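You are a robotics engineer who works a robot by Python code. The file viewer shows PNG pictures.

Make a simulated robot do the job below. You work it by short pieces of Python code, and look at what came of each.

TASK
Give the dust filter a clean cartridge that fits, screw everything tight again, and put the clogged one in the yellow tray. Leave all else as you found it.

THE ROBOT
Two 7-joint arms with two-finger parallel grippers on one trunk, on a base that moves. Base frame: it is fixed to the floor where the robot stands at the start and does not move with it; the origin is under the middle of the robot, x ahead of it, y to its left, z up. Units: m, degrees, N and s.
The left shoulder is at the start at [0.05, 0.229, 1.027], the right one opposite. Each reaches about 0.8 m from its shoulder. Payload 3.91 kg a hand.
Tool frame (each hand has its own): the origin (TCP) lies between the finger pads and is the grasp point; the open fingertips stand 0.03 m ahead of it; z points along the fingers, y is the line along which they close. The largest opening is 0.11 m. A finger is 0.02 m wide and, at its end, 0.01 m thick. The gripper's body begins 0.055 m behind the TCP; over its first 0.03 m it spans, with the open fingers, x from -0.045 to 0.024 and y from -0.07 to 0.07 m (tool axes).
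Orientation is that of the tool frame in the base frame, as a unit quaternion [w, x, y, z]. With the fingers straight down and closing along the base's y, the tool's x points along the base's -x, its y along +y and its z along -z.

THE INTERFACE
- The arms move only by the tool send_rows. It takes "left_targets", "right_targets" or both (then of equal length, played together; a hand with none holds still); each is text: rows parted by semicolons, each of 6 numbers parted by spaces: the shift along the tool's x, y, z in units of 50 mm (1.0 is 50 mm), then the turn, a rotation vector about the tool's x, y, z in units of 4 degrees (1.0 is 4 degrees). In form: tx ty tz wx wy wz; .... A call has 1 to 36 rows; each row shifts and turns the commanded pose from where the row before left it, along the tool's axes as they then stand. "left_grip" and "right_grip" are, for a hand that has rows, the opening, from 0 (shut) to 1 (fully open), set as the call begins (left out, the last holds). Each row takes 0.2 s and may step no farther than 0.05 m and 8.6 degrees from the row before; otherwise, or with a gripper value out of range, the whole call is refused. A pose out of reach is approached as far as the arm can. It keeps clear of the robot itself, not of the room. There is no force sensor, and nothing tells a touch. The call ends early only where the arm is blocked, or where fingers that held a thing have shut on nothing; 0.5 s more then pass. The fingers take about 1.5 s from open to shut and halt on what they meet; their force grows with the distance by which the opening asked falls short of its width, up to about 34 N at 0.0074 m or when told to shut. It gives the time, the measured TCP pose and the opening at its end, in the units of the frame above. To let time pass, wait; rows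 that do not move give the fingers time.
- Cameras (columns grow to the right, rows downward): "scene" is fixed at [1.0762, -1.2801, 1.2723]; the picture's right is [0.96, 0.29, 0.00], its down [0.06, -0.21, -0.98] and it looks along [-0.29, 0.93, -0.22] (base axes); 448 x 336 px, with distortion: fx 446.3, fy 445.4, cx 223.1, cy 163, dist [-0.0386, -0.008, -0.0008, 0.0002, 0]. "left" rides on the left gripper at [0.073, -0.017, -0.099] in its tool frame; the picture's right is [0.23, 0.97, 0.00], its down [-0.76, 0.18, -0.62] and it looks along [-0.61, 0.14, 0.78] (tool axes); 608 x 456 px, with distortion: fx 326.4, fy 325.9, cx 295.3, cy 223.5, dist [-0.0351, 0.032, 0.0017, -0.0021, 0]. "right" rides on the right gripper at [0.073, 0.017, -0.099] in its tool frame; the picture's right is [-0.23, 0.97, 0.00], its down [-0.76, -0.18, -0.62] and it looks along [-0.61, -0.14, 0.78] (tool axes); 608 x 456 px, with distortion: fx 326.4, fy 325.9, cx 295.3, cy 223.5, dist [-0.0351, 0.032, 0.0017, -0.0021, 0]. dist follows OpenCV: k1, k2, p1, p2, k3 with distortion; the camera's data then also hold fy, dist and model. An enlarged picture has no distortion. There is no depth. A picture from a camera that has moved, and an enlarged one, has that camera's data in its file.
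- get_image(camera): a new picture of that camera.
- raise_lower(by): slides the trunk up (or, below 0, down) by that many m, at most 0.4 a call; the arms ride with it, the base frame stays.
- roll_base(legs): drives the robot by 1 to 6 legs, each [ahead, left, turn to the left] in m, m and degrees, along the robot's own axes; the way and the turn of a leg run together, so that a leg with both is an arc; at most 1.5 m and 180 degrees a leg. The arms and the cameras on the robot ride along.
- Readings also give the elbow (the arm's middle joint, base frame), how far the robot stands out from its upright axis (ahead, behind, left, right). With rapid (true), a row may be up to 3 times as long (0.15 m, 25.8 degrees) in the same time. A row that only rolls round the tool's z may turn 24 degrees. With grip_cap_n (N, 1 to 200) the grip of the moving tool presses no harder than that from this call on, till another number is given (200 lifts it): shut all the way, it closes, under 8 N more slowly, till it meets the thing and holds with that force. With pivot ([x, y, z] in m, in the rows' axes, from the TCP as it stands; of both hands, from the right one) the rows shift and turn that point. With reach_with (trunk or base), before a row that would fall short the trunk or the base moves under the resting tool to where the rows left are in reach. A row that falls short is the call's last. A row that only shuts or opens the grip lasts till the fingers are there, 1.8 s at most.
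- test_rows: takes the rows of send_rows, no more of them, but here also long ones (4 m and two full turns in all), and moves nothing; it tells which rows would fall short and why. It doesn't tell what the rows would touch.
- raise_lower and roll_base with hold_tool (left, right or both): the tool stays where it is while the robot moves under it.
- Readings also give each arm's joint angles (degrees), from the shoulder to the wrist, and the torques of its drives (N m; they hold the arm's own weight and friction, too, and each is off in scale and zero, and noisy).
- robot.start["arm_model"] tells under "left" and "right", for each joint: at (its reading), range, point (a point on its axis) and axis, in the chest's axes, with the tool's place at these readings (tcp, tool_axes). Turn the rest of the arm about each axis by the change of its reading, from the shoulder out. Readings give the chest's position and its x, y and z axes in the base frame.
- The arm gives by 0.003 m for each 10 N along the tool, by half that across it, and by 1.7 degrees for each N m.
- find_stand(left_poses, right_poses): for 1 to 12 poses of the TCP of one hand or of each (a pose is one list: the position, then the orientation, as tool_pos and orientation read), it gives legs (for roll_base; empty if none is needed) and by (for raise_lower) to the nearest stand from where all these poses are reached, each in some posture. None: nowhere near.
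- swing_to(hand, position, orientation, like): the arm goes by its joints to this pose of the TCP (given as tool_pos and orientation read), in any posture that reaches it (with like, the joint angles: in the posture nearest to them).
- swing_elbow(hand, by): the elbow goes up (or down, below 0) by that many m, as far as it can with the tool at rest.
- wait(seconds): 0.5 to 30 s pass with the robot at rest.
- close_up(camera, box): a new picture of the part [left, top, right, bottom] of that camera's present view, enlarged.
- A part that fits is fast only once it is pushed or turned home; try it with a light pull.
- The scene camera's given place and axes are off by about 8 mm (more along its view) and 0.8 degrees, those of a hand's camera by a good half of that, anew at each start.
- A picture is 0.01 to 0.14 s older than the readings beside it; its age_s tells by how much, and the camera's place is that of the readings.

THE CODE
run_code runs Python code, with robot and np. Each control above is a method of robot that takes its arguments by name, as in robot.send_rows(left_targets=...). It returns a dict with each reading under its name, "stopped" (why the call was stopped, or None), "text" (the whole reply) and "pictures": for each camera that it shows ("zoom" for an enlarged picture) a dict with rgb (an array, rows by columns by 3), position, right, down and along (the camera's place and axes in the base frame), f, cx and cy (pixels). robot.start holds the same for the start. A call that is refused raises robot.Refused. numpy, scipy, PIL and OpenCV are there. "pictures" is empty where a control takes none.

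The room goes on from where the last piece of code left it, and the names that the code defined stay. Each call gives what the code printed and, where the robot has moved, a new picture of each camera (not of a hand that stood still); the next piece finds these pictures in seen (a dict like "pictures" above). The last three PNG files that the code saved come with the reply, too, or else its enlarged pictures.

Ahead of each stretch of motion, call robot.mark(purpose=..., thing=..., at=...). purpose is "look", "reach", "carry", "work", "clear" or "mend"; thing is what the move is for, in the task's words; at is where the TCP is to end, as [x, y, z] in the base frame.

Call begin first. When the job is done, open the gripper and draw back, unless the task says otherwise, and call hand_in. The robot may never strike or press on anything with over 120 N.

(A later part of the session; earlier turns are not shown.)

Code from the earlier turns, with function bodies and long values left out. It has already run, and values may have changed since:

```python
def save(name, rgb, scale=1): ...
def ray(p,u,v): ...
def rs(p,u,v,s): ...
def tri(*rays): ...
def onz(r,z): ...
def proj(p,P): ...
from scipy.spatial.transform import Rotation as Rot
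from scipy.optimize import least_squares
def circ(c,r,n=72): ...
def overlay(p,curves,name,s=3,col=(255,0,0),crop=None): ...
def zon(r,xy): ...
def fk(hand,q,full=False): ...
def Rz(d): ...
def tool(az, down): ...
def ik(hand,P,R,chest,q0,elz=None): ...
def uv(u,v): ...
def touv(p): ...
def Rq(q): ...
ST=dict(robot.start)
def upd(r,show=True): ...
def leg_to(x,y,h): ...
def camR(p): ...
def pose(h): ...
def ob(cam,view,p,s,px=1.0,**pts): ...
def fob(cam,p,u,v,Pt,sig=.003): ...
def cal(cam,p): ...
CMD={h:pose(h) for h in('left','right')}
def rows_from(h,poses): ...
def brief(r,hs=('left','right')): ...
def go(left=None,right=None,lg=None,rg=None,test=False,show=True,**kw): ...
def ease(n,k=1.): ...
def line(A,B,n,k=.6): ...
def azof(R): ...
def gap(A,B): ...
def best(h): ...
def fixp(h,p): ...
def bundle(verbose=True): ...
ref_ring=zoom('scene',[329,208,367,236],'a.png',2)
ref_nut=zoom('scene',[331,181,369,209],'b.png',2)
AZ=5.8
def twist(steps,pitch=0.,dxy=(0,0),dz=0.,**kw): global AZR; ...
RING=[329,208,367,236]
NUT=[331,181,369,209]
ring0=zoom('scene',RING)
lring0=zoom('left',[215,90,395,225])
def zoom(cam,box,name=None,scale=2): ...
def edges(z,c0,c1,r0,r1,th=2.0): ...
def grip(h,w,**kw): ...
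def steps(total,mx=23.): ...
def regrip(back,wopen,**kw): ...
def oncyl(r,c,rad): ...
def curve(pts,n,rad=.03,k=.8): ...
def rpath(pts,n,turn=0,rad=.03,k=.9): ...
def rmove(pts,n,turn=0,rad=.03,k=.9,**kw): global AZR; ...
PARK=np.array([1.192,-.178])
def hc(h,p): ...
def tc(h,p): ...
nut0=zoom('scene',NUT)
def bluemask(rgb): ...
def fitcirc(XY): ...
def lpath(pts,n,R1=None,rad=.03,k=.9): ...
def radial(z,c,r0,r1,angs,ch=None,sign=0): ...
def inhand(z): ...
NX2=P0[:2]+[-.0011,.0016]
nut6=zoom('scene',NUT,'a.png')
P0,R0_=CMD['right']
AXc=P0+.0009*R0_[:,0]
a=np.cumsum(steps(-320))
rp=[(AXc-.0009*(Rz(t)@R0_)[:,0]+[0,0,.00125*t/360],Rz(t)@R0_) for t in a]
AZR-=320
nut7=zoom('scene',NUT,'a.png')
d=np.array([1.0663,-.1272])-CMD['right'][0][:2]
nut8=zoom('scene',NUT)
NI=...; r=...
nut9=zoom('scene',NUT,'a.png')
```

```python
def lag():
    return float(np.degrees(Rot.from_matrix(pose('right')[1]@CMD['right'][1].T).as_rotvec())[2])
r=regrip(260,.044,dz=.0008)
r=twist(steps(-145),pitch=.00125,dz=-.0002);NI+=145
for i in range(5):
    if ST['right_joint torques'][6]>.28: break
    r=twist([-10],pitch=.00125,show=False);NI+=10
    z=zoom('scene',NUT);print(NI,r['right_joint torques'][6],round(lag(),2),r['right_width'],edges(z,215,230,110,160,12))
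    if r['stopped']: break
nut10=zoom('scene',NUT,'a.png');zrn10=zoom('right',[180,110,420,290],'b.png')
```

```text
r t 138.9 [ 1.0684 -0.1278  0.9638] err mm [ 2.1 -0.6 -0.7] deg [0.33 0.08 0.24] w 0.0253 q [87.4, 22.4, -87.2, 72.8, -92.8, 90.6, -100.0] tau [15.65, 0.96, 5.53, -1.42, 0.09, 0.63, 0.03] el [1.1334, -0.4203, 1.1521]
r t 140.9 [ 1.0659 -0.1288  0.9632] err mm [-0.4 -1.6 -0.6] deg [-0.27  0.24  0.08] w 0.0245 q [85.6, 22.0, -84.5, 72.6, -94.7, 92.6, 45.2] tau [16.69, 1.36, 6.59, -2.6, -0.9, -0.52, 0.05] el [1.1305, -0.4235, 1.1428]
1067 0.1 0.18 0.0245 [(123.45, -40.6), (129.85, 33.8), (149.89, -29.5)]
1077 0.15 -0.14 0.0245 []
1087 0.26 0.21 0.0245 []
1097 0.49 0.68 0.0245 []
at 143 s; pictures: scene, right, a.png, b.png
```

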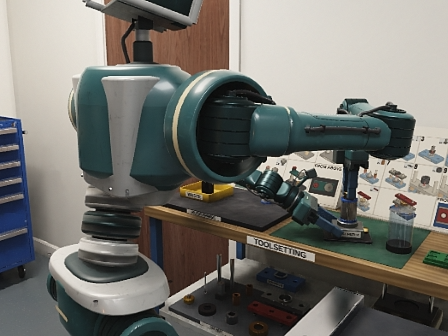

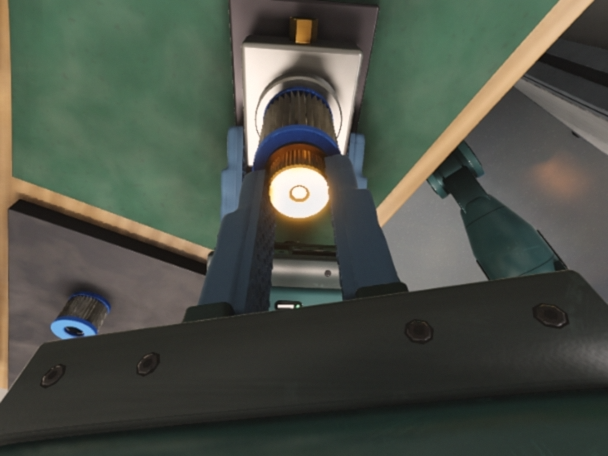

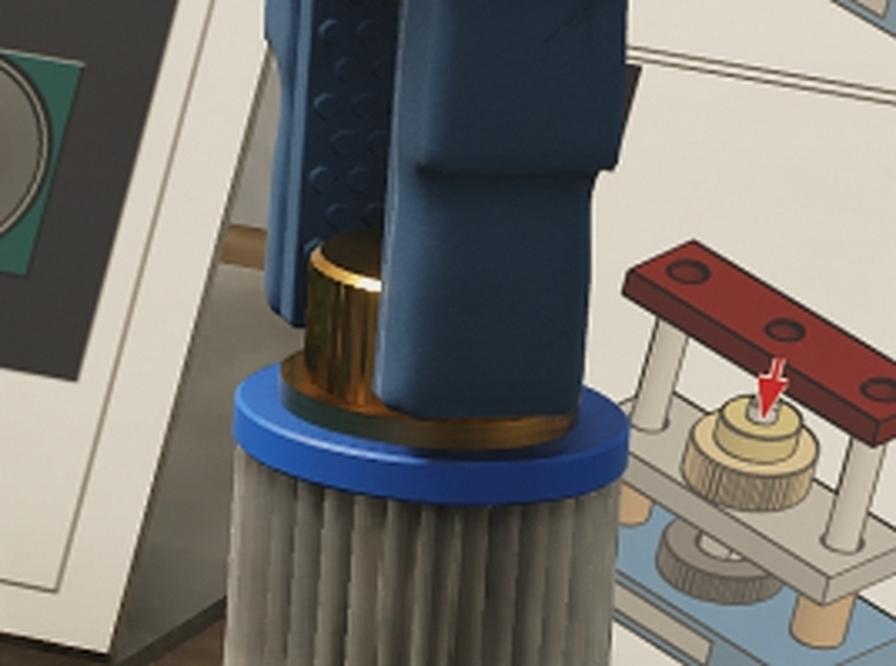

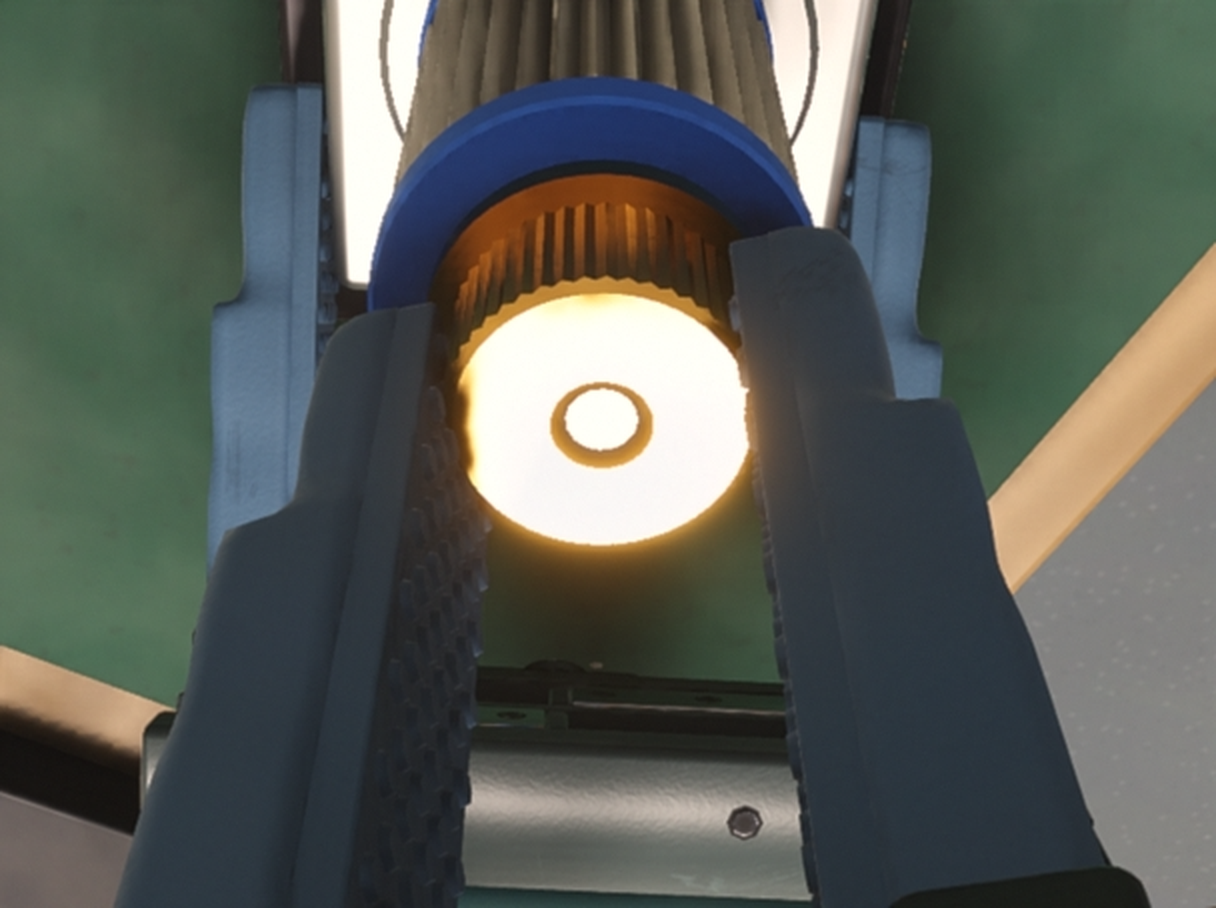

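```python
print(AZR)
robot.mark(purpose='clear',thing='brass nut',at=list(CMD['right'][0]))
grip('right',.078,show=False)
nut11=zoom('scene',NUT);print(edges(nut11,215,230,70,270))
PK=PARK+[-.0004,.0007]
robot.mark(purpose='reach',thing='bowl of the dust filter',at=[*PK,.9215])
P=CMD['right'][0]
r=rmove([[*P[:2],1.003],[*PK,1.003],[*PK,.9215]],15,105,rad=[.02,.04])
nut12=zoom('scene',NUT,'a.png');print(edges(nut12,215,230,70,270));print(edges(nut0,215,230,70,270))
zb1=zoom('right',[180,50,420,290],'b.png')
```

```text
20.999999999999886
[(109.69, 2.1), (113.82, -11.2), (123.64, -39.1), (129.6, 32.6), (144.77, -15.9), (149.86, -15.3), (207.38, 3.5), (211.27, -3.4), (223.97, 19.6), (228.85, 3.2), (232.53, -20.6), (251.1, -5.2)]
r t 147.3 [ 1.1931 -0.1783  0.9215] err mm [ 1.5 -1.   0. ] deg [-0.15 -0.05  0.25] w 0.0784 q [82.1, 33.6, -86.3, 66.0, -95.8, 86.8, -38.1] tau [15.73, 1.18, 5.74, -0.51, 0.09, -0.01, 0.1] el [1.1609, -0.4789, 1.13]
[(109.87, 2.1), (113.89, -11.4), (123.69, -38.7), (129.62, 36.1), (144.37, 20.9), (150.09, -65.7), (207.47, 2.5), (224.0, 23.7), (229.23, 7.9), (232.64, -21.6), (250.62, -15.6), (257.28, 4.6), (263.44, 3.8)]
[(114.26, -8.6), (123.65, -39.3), (129.85, 37.1), (134.62, 3.3), (142.63, -2.4), (146.5, 4.2), (150.2, -43.3), (224.73, 9.6), (230.25, 14.7), (233.73, -17.3), (251.84, -17.2)]
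at 147 s; pictures: scene, right, a.png, b.png
```

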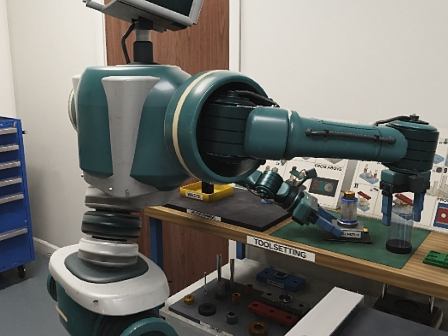

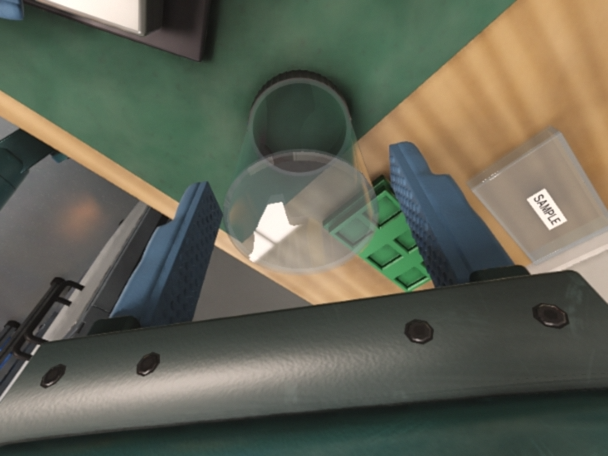

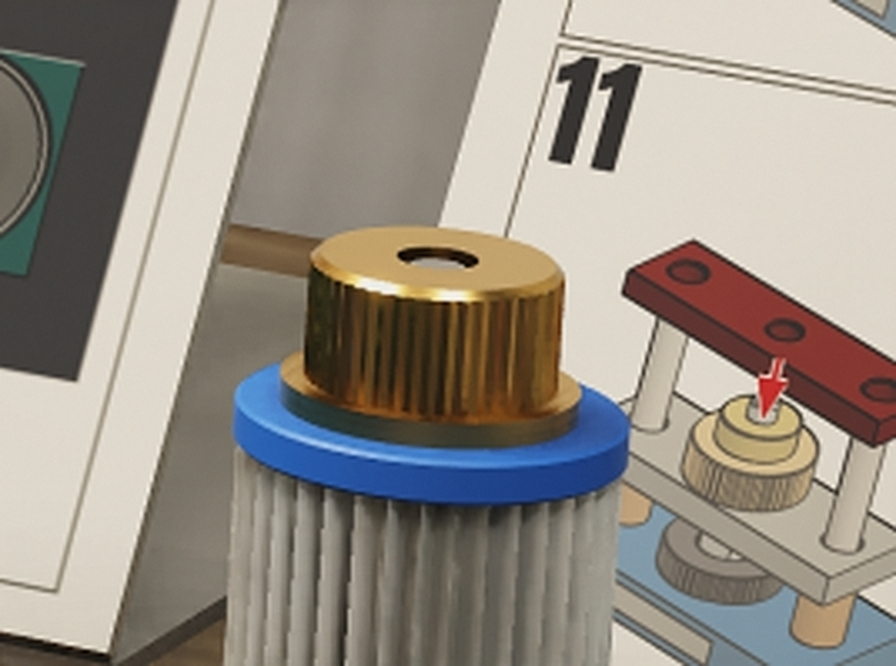

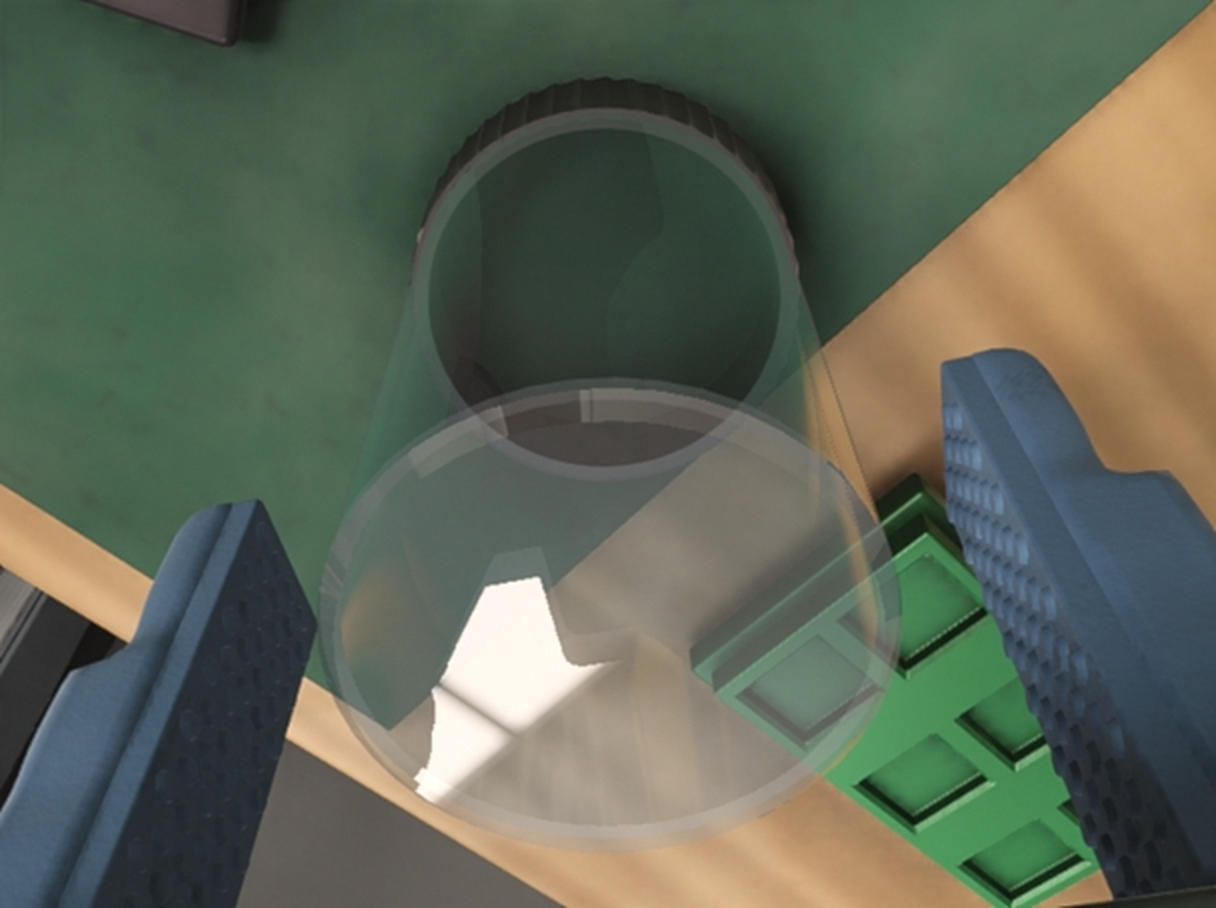

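```python
BX=np.array([1.0655,-.1270])
robot.mark(purpose='carry',thing='bowl of the dust filter (back over the cartridge)',at=[*BX,.96])
r=grip('right',0)
pts=[[*PK,1.074],[*BX,1.074],[*BX,.9745]]
t=robot.test_rows(right_targets=rows_from('right',rpath(pts,21,136,rad=[.05,.025],k=1.))[0])['text'];print(t)
if t.startswith('every row'):
    r=rmove(pts,21,136,rad=[.05,.025],k=1.)
ring5=zoom('scene',[329,205,367,233],'a.png');lring5=zoom('left',[200,50,420,215],'b.png');zb2=zoom('right',[180,50,420,290],'c.png')
```

```text
r t 148.5 [ 1.193  -0.178   0.9214] err mm [ 1.4 -0.7 -0.1] deg [-0.26  0.    0.1 ] w 0.0575 q [82.1, 33.5, -86.3, 65.9, -95.8, 86.9, -38.1] tau [16.41, 0.65, 6.03, -0.95, 0.09, -0.01, 0.06] el [1.1635, -0.4742, 1.1304]
every row is in reach
r t 153.1 [ 1.0672 -0.1288  0.9736] err mm [ 1.7 -1.8 -0.9] deg [-0.09 -0.08  0.13] w 0.0575 q [87.2, 22.2, -85.9, 72.9, -93.5, 92.2, -155.9] tau [16.66, 0.73, 6.41, -0.82, 0.15, 0.12, 0.01] el [1.1301, -0.4226, 1.1545]
at 153 s; pictures: scene, right, a.png, b.png, c.png
```

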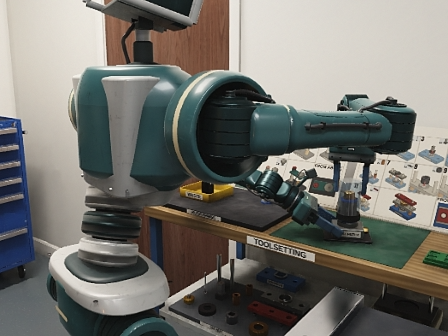

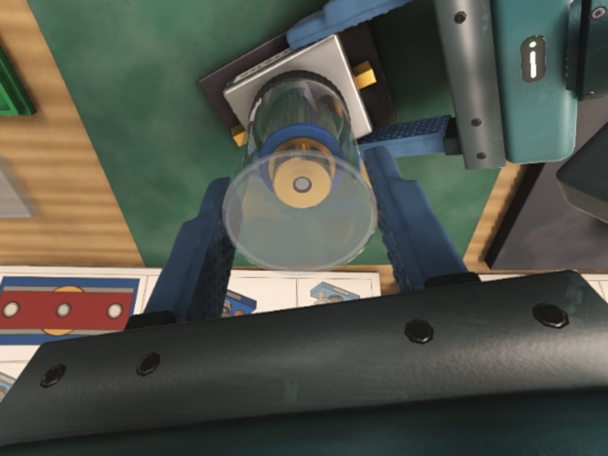

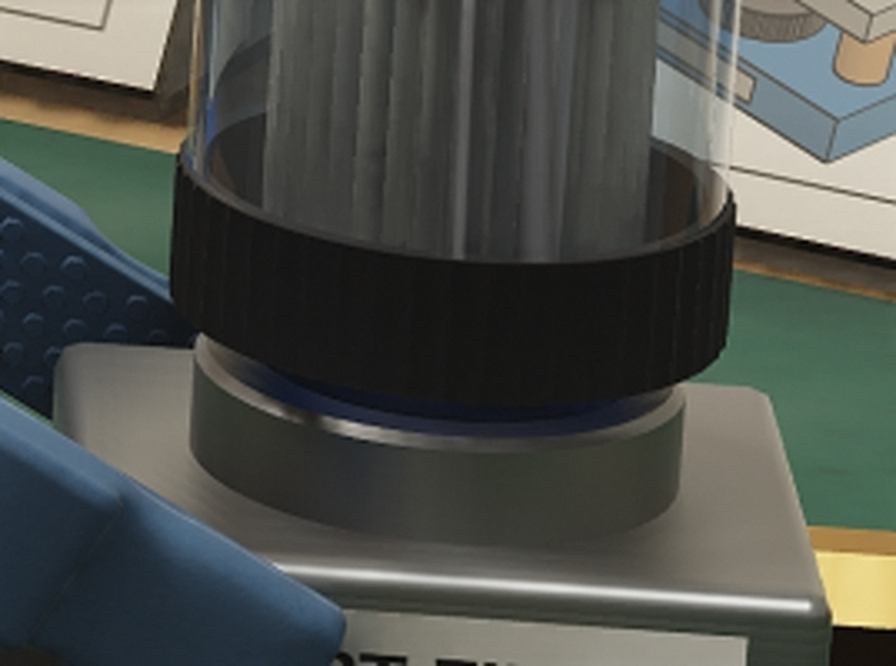

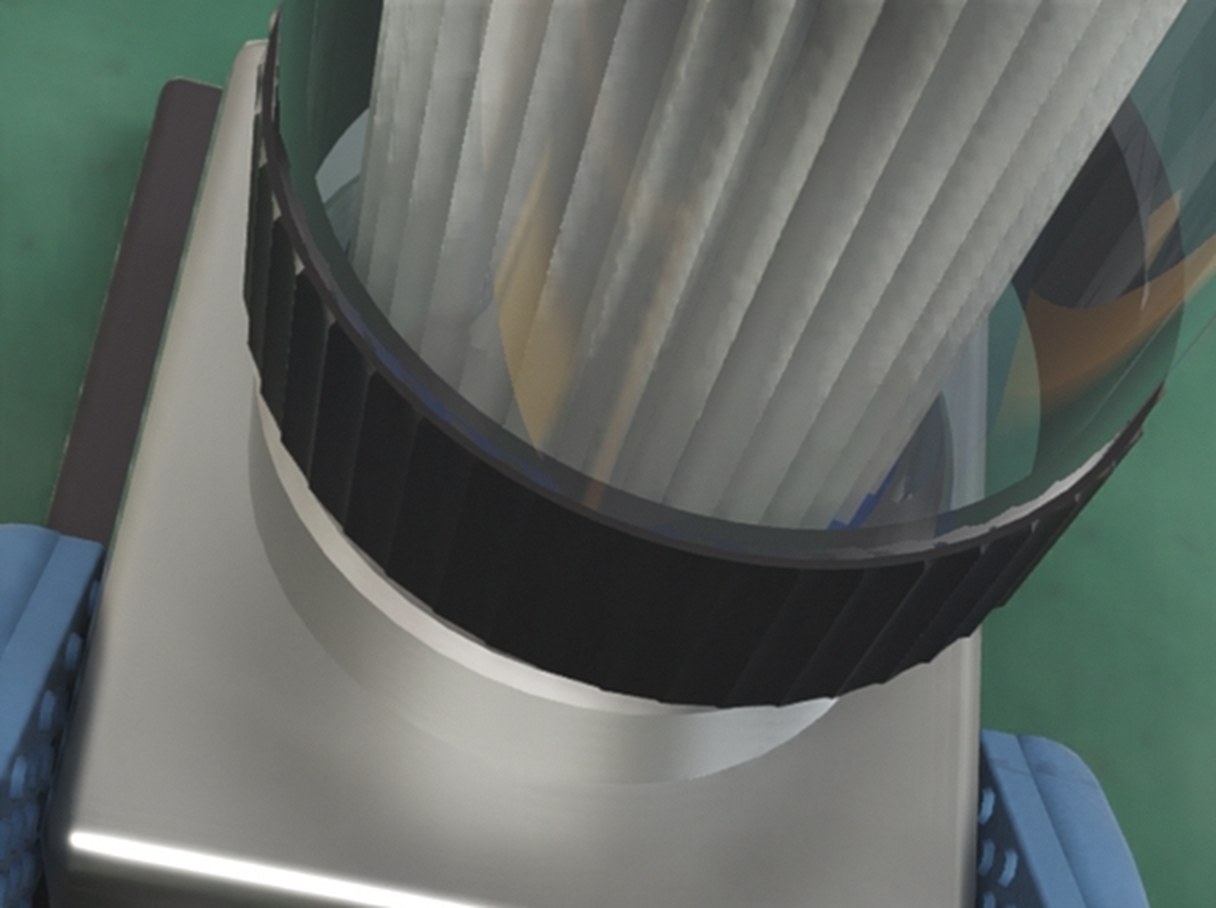

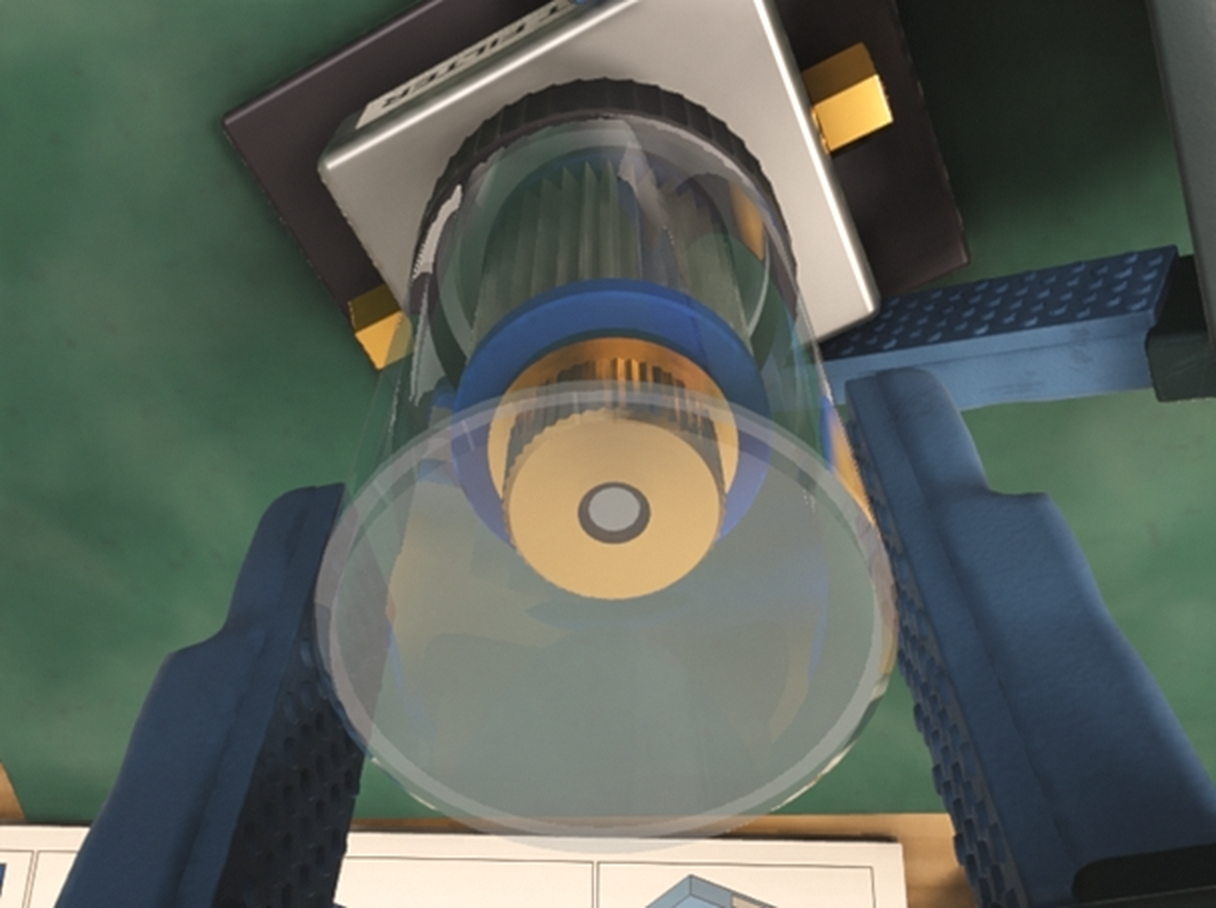

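```python
s5=cal('scene',ring5);l5=hc('left',lring5);h5=hc('right',zb2)
def ringfit(obs,r,x0):
    def f(x): return [(np.linalg.norm(onz(ry,x[2]+dz)[:2]-x[:2])-r)*abs(ry[1][2]) if dz is not None else abs((x[0]-ry[0][0])*ry[1][1]-(x[1]-ry[0][1])*ry[1][0])/np.linalg.norm(ry[1][:2])-r for ry,dz in obs]
    s=least_squares(f,x0,x_scale=.001);return s.x,(s.fun*1000).round(1)
ring=[(rs(l5,*p,2),0) for p in [(258,392),(310,490),(345,535),(388,577),(437,614),(492,646),(548,672),(606,691),(665,703),(724,707),(782,706),(836,697),(885,683),(930,663),(970,637),(1003,607)]]+[(rs(s5,*p,2),0) for p in [(300,379),(480,407),(640,393)]]+[(rs(s5,*p,2),None) for p in [(171,280),(728,330)]]
boss=[(rs(l5,*p,2),0) for p in [(256,520),(290,600),(345,672),(700,777),(770,750),(825,712)]]+[(rs(s5,*p,2),0) for p in [(250,505),(460,544),(640,520)]]+[(rs(s5,*p,2),None) for p in [(190,430),(681,470)]]
print(ringfit(ring,.0302,[1.067,-.128,.873]));print(ringfit(boss,.0266,[1.067,-.128,.855]))
print('nut',onz(rs(h5,614,513,2),.9446),best('right')[0])
print('bowl top',fitcirc(np.array([onz(rs(h5,*p,2),.9735)[:2] for p in [(316,610),(896,620),(606,851),(400,778),(810,783)]])))
```

```text
(array([ 1.067 , -0.1287,  0.8738]), array([-0.2, -0.1, -0. ,  0. ,  0. ,  0. ,  0.1,  0.1,  0.1, -0. ,  0. ,
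       -0. , -0. , -0. , -0.1, -0.1,  0.2,  0.1, -0.3, -0.2, -0.3]))
(array([ 1.0665, -0.1267,  0.8556]), array([-0.2, -0.1,  0.1,  0.1, -0.1, -0.2,  0.4, -0.2, -0.3, -0.1, -0. ]))
nut [ 1.0662 -0.1278  0.9446] [ 1.067  -0.1283  0.973 ]
bowl top [ 1.0669 -0.1297  0.0284]
at 153 s; pictures: none, as the robot has not moved
```

```python
P0,R0_=CMD['right'];BX2=P0[:2]+[-.0006,.0016]
r=go(right=[(np.array([*BX2,z]),R0_) for z in (.9725,.9695,.9665,.9635,.961,.9597)])
ring6=zoom('scene',RING,'a.png');print(edges(ring6,245,262,120,285));lring6=zoom('left',[200,50,420,215],'b.png')
```

```text
r t 154.4 [ 1.0669 -0.1261  0.9591] err mm [ 2.  -0.7 -0.6] deg [-0.09 -0.08  0.05] w 0.0575 q [86.0, 21.7, -86.4, 72.0, -94.2, 91.0, -156.0] tau [16.24, 0.3, 5.3, -1.3, -0.17, 0.15, 0.08] el [1.1314, -0.4184, 1.1463]
[(149.34, -9.3), (219.35, 11.8), (241.89, 3.3), (253.7, 33.8), (258.28, -30.7), (268.2, 2.1), (274.06, 26.3)]
at 154 s; pictures: scene, right, a.png, b.png
```

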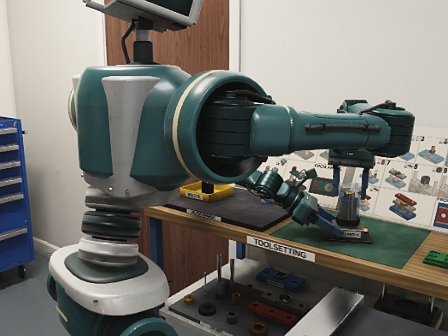

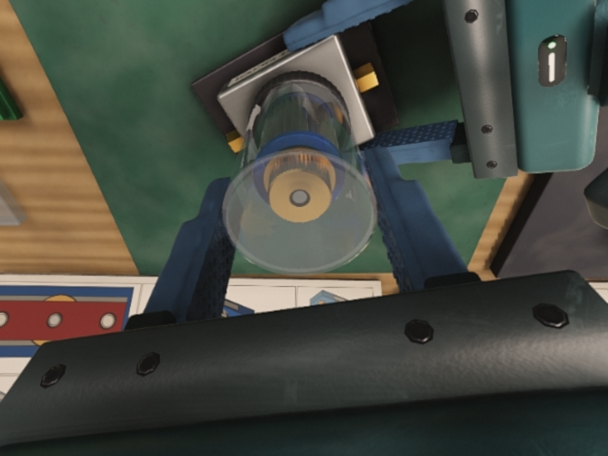

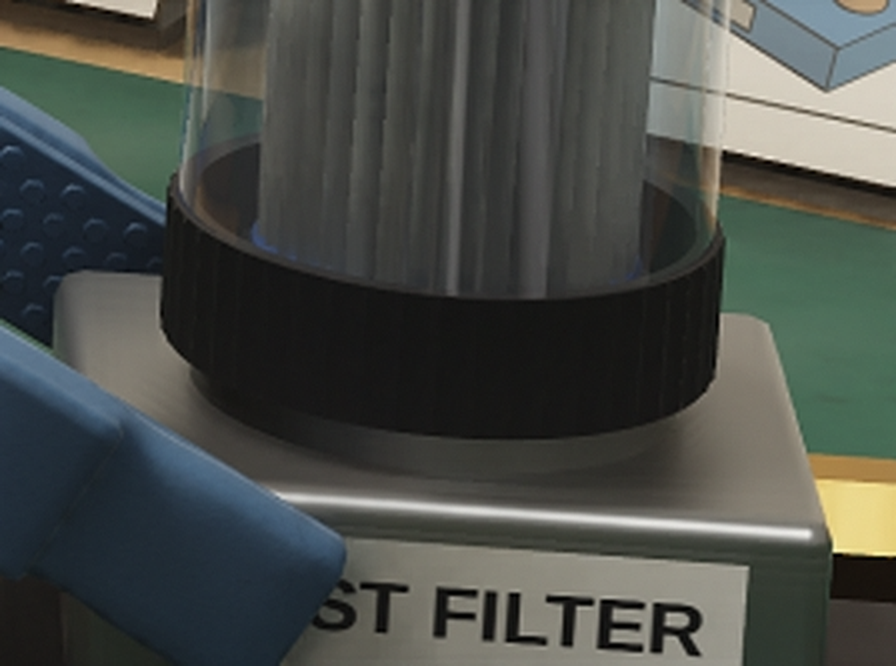

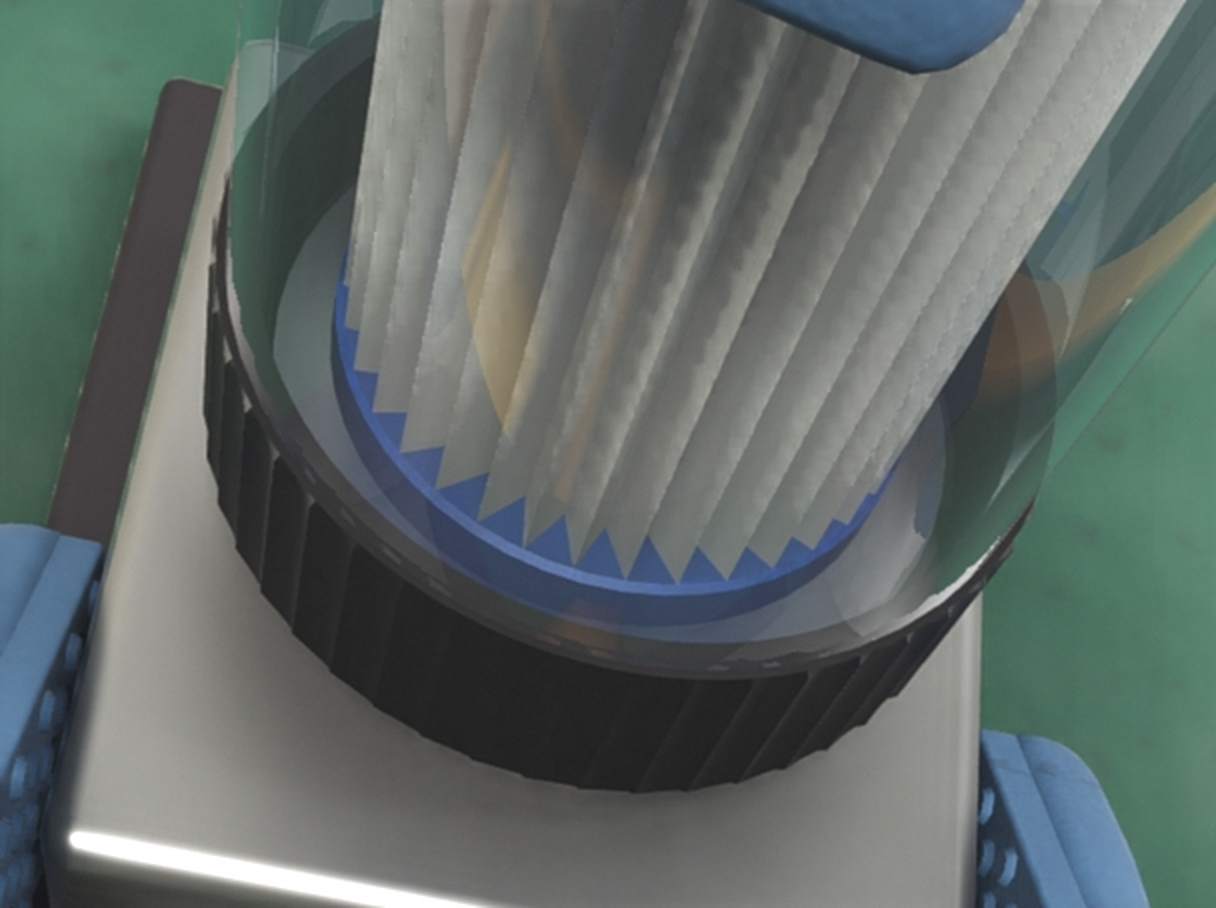

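```python
robot.mark(purpose='work',thing='bowl of the dust filter (screw tight)',at=[*BX2,.956])
P0,R0_=CMD['right'];AXc=P0+.0007*R0_[:,0];print(AXc)
a=np.cumsum(steps(-320))
rp=[(AXc-.0007*(Rz(t)@R0_)[:,0]+[0,0,(.0021-.0005)*t/360],Rz(t)@R0_) for t in a]
r=go(right=rp);AZR-=320;BI=320
ring7=zoom('scene',RING,'a.png');print(edges(ring7,245,262,120,285))
```

```text
[ 1.0648 -0.1261  0.9597]
r t 157.7 [ 1.0661 -0.1266  0.959 ] err mm [ 1.7 -1.1  0.7] deg [ 0.04 -0.16  0.  ] w 0.0575 q [81.0, 21.1, -78.2, 72.3, -100.8, 95.6, 163.6] tau [15.89, -0.92, 6.5, -0.55, 0.02, -0.57, 0.1] el [1.1277, -0.4216, 1.1242]
[(153.07, -4.2), (156.44, -6.7), (227.2, 11.8), (236.14, -6.1), (241.39, 4.1), (253.51, 32.5), (258.12, -31.2), (267.81, 2.1), (273.84, 25.5)]
at 158 s; pictures: scene, right, a.png
```

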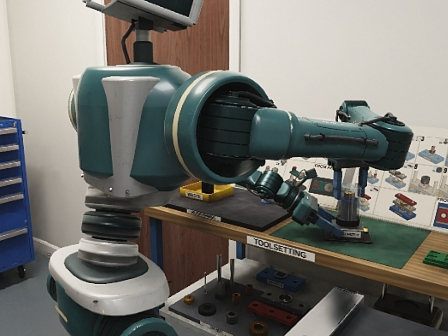

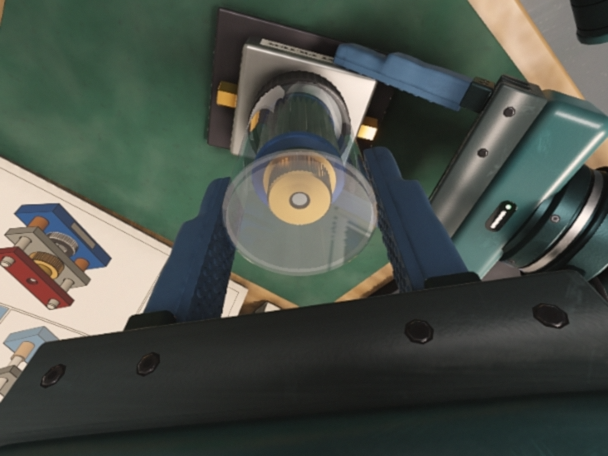

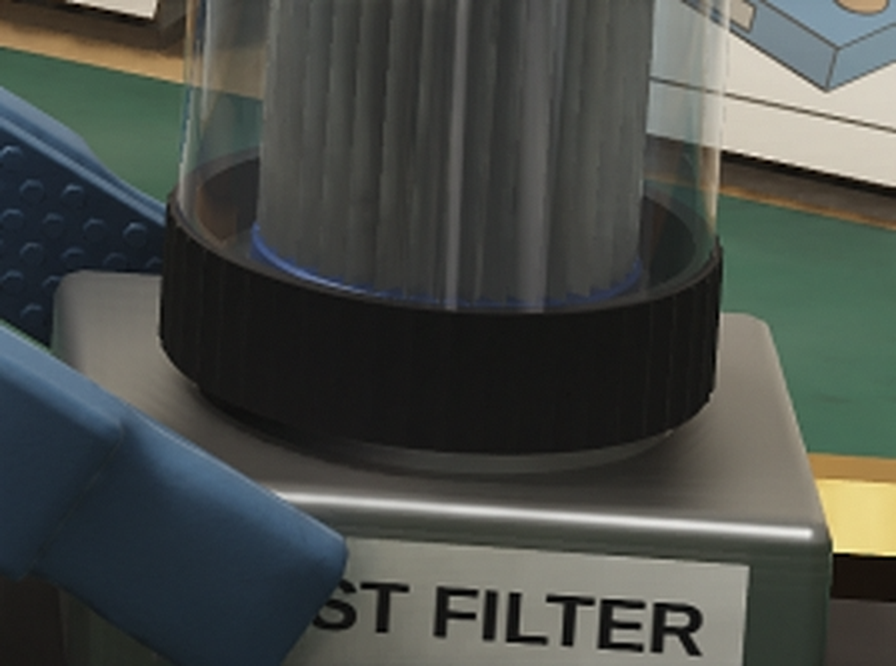

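```python
d=np.array([1.0651,-.1262])-CMD['right'][0][:2]
r=regrip(320,.074,dz=.0012,dxy=d)
r=twist(steps(-318),pitch=.0021,dz=-.0002);BI+=318
ring8=zoom('scene',RING,'a.png');print(BI,edges(ring8,245,262,120,285))
```

```text
r t 162.9 [ 1.0665 -0.1252  0.9583] err mm [ 1.4  1.  -1.2] deg [0.01 0.16 0.13] w 0.0571 q [86.3, 21.8, -87.0, 72.0, -93.6, 90.3, -156.2] tau [16.21, 0.65, 5.94, -0.65, 0.04, 0.05, 0.1] el [1.1294, -0.4216, 1.15]
r t 166.3 [ 1.0661 -0.1256  0.9577] err mm [1.  0.6 0.3] deg [-0.15  0.21  0.05] w 0.0571 q [80.4, 21.0, -77.4, 72.1, -101.2, 95.8, 161.2] tau [16.32, 1.69, 6.06, -1.2, -0.59, 0.37, 0.08] el [1.1248, -0.4204, 1.1246]
638 [(152.61, 5.8), (155.98, -7.7), (164.23, -7.9), (233.88, 6.0), (236.26, -4.5), (241.62, 4.1), (253.22, 34.2), (257.95, -32.1), (267.65, 2.4), (270.26, -2.1), (273.62, 22.3)]
at 166 s; pictures: scene, a.png
```

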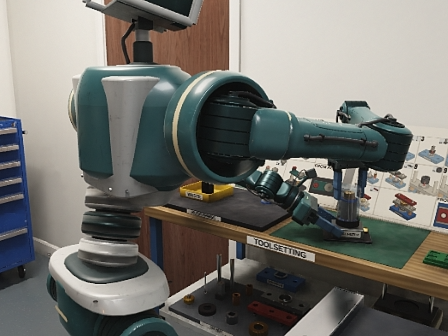

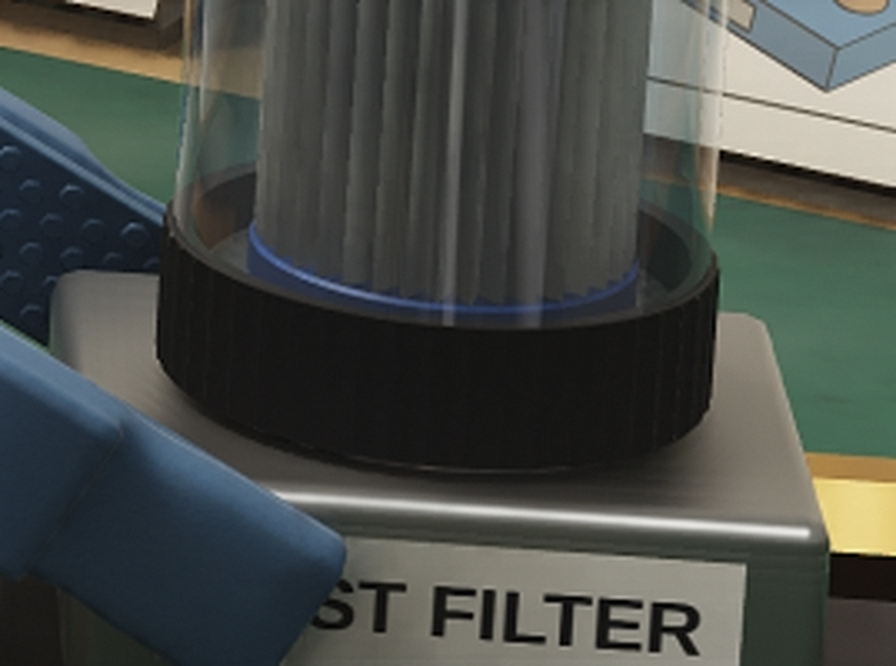

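```python
r=regrip(322,.074,dz=.0003)
r=twist(steps(-246),pitch=.0021);BI+=246
for i in range(7):
    if ST['right_joint torques'][6]>.6: break
    d=8 if ST['right_joint torques'][6]<.25 else 5
    r=twist([-d],pitch=.0021,show=False);BI+=d
    z=zoom('scene',RING);print(BI,r['right_joint torques'][6],round(lag(),2),r['right_joint angles'][6],edges(z,245,262,165,285,4.5))
    if r['stopped']: break
ring9=zoom('scene',RING);lring9=zoom('left',[215,90,395,225])
save('a.png',np.hstack([ring0['rgb'],ring9['rgb']]),1.5);save('b.png',np.hstack([lring0['rgb'],lring9['rgb']]))
```

```text
r t 171.3 [ 1.0663 -0.1258  0.9575] err mm [ 1.2  0.4 -0.2] deg [0.25 0.07 0.19] w 0.0563 q [86.1, 22.0, -87.0, 72.5, -93.9, 90.2, -160.0] tau [15.95, 0.85, 5.62, -1.22, 0.12, 0.69, 0.07] el [1.1323, -0.421, 1.1481]
r t 174.1 [ 1.0664 -0.127   0.9559] err mm [ 1.3 -0.8 -0.4] deg [-0.25  0.07  0.39] w 0.0563 q [81.9, 21.4, -80.3, 72.4, -99.0, 94.3, 85.3] tau [17.41, 0.89, 7.18, -1.88, -0.82, -0.45, 0.21] el [1.1282, -0.4184, 1.127]
892 0.3 0.63 93.2 [(170.33, -9.4), (240.55, 4.7), (253.2, 33.5), (257.96, -32.6), (273.49, 23.9)]
897 0.39 0.68 98.0 [(170.42, -9.3), (240.59, 4.7), (253.12, 33.8), (257.94, -32.5), (273.34, 25.1)]
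902 0.38 0.75 103.0 [(170.37, -9.4), (240.54, 4.9), (253.03, 34.1), (257.85, -32.5), (273.16, 27.2)]
907 1.26 2.2 106.5 [(170.08, -9.8), (240.08, 5.0), (252.97, 33.8), (257.83, -32.5), (273.07, 28.6)]
at 176 s; pictures: scene, right, a.png, b.png
```

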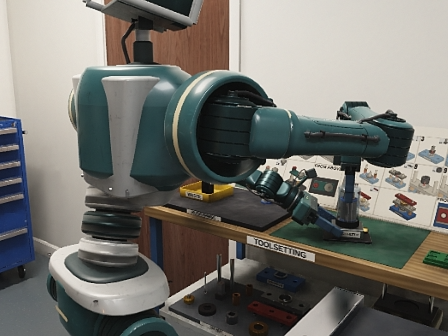

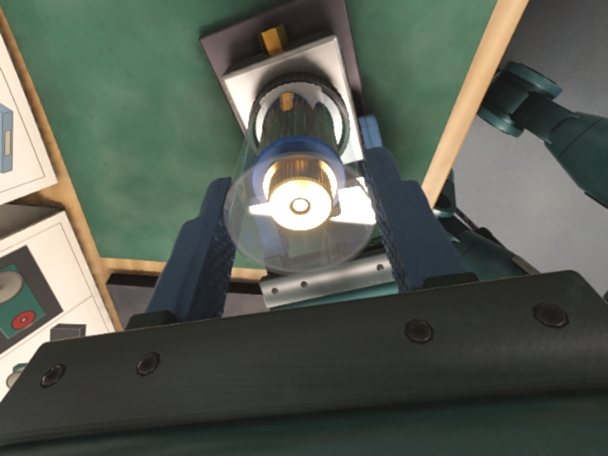

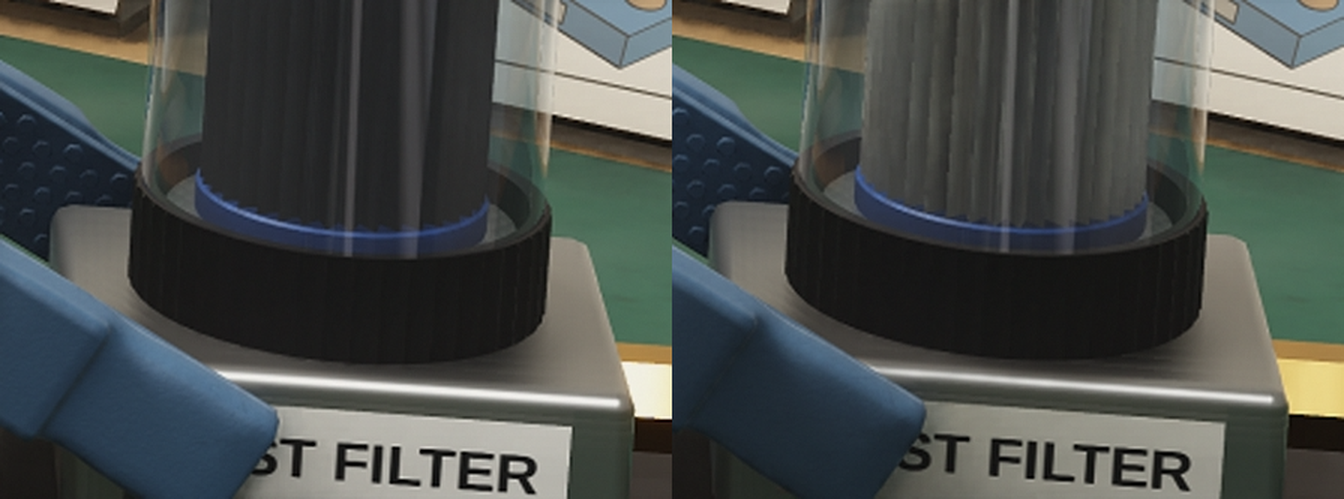

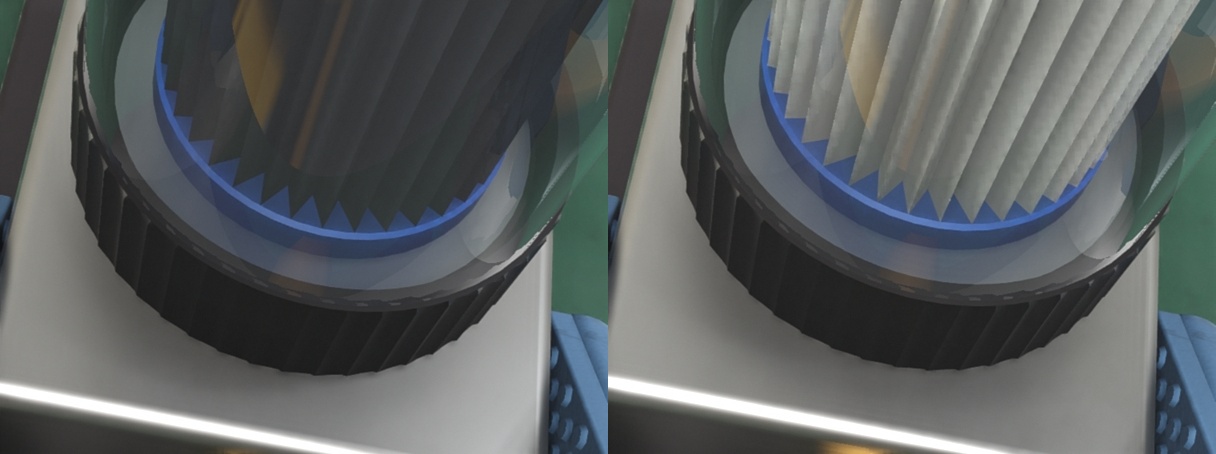

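```python
robot.mark(purpose='clear',thing='dust filter',at=[1.10,-.22,1.05])
r=go([CMD['left']],[CMD['right']],lg=.105,rg=.095)
P=CMD['right'][0]
rp=rpath([[*P[:2],1.035],[1.10,-.22,1.05]],10,0,rad=.03,k=1.)
lp=line(CMD['left'],([.925,-.14,.96],tool(AZ,42)),10,1.)
go(lp,rp,test=True)
r=go(lp,rp,lg=.11,rg=.11)
z=zoom('scene',[316,180,382,248],'a.png',2.5);z=zoom('scene',[140,150,448,290],'b.png',2.5)
ringE=zoom('scene',RING);nutE=zoom('scene',NUT)
save('c.png',np.vstack([np.hstack([ref_nut['rgb'],nutE['rgb']]),np.hstack([ref_ring['rgb'],ringE['rgb']])]),1.5)
print(edges(ref_ring,245,262,165,285,4.5),edges(ringE,235,252,165,285,4.5))
```

```text
l t 177.0 [ 1.0252 -0.1326  0.8576] err mm [-0.2 -1.4 -0.4] deg [ 0.02 -0.06 -0.1 ] w 0.1048 q [58.4, 21.0, -88.0, 89.4, -159.5, 28.1, 46.8] tau [13.24, -1.62, 5.9, 2.17, -0.08, -0.21, 0.02] el [0.5748, -0.0893, 1.0115]
r t 177.0 [ 1.0671 -0.1254  0.9573] err mm [2.  0.8 1.1] deg [-0.   -0.11  0.14] w 0.0945 q [82.2, 21.4, -80.7, 72.2, -99.1, 93.9, 108.6] tau [16.12, 0.16, 6.05, -0.16, 0.07, 0.05, 0.06] el [1.1289, -0.4208, 1.1302]
every row is in reach
l t 179.5 [ 0.9242 -0.1413  0.9599] err mm [-0.8 -1.3 -0.1] deg [-0.1   0.    0.06] w 0.1097 q [76.4, 37.5, -90.3, 117.8, -134.2, 48.1, 43.3] tau [12.75, -0.89, 6.27, 0.51, -0.02, -0.22, -0.04] el [0.5055, -0.0458, 1.1066]
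r t 179.5 [ 1.1026 -0.2212  1.0506] err mm [ 2.6 -1.2  0.6] deg [ 0.11 -0.23  0.14] w 0.1099 q [91.6, 39.8, -78.8, 92.6, -88.4, 102.1, 111.8] tau [14.29, 0.42, 6.46, -1.35, 0.1, 0.13, 0.03] el [1.178, -0.5084, 1.179]
[(172.58, -7.5), (242.95, 8.5), (254.45, 34.6), (260.42, -33.0), (275.19, 35.1)] [(170.2, -8.7), (240.16, 5.7), (252.32, 33.7), (257.36, -32.4), (272.54, 29.3)]
at 179 s; pictures: scene, right, left, a.png, b.png, c.png
```

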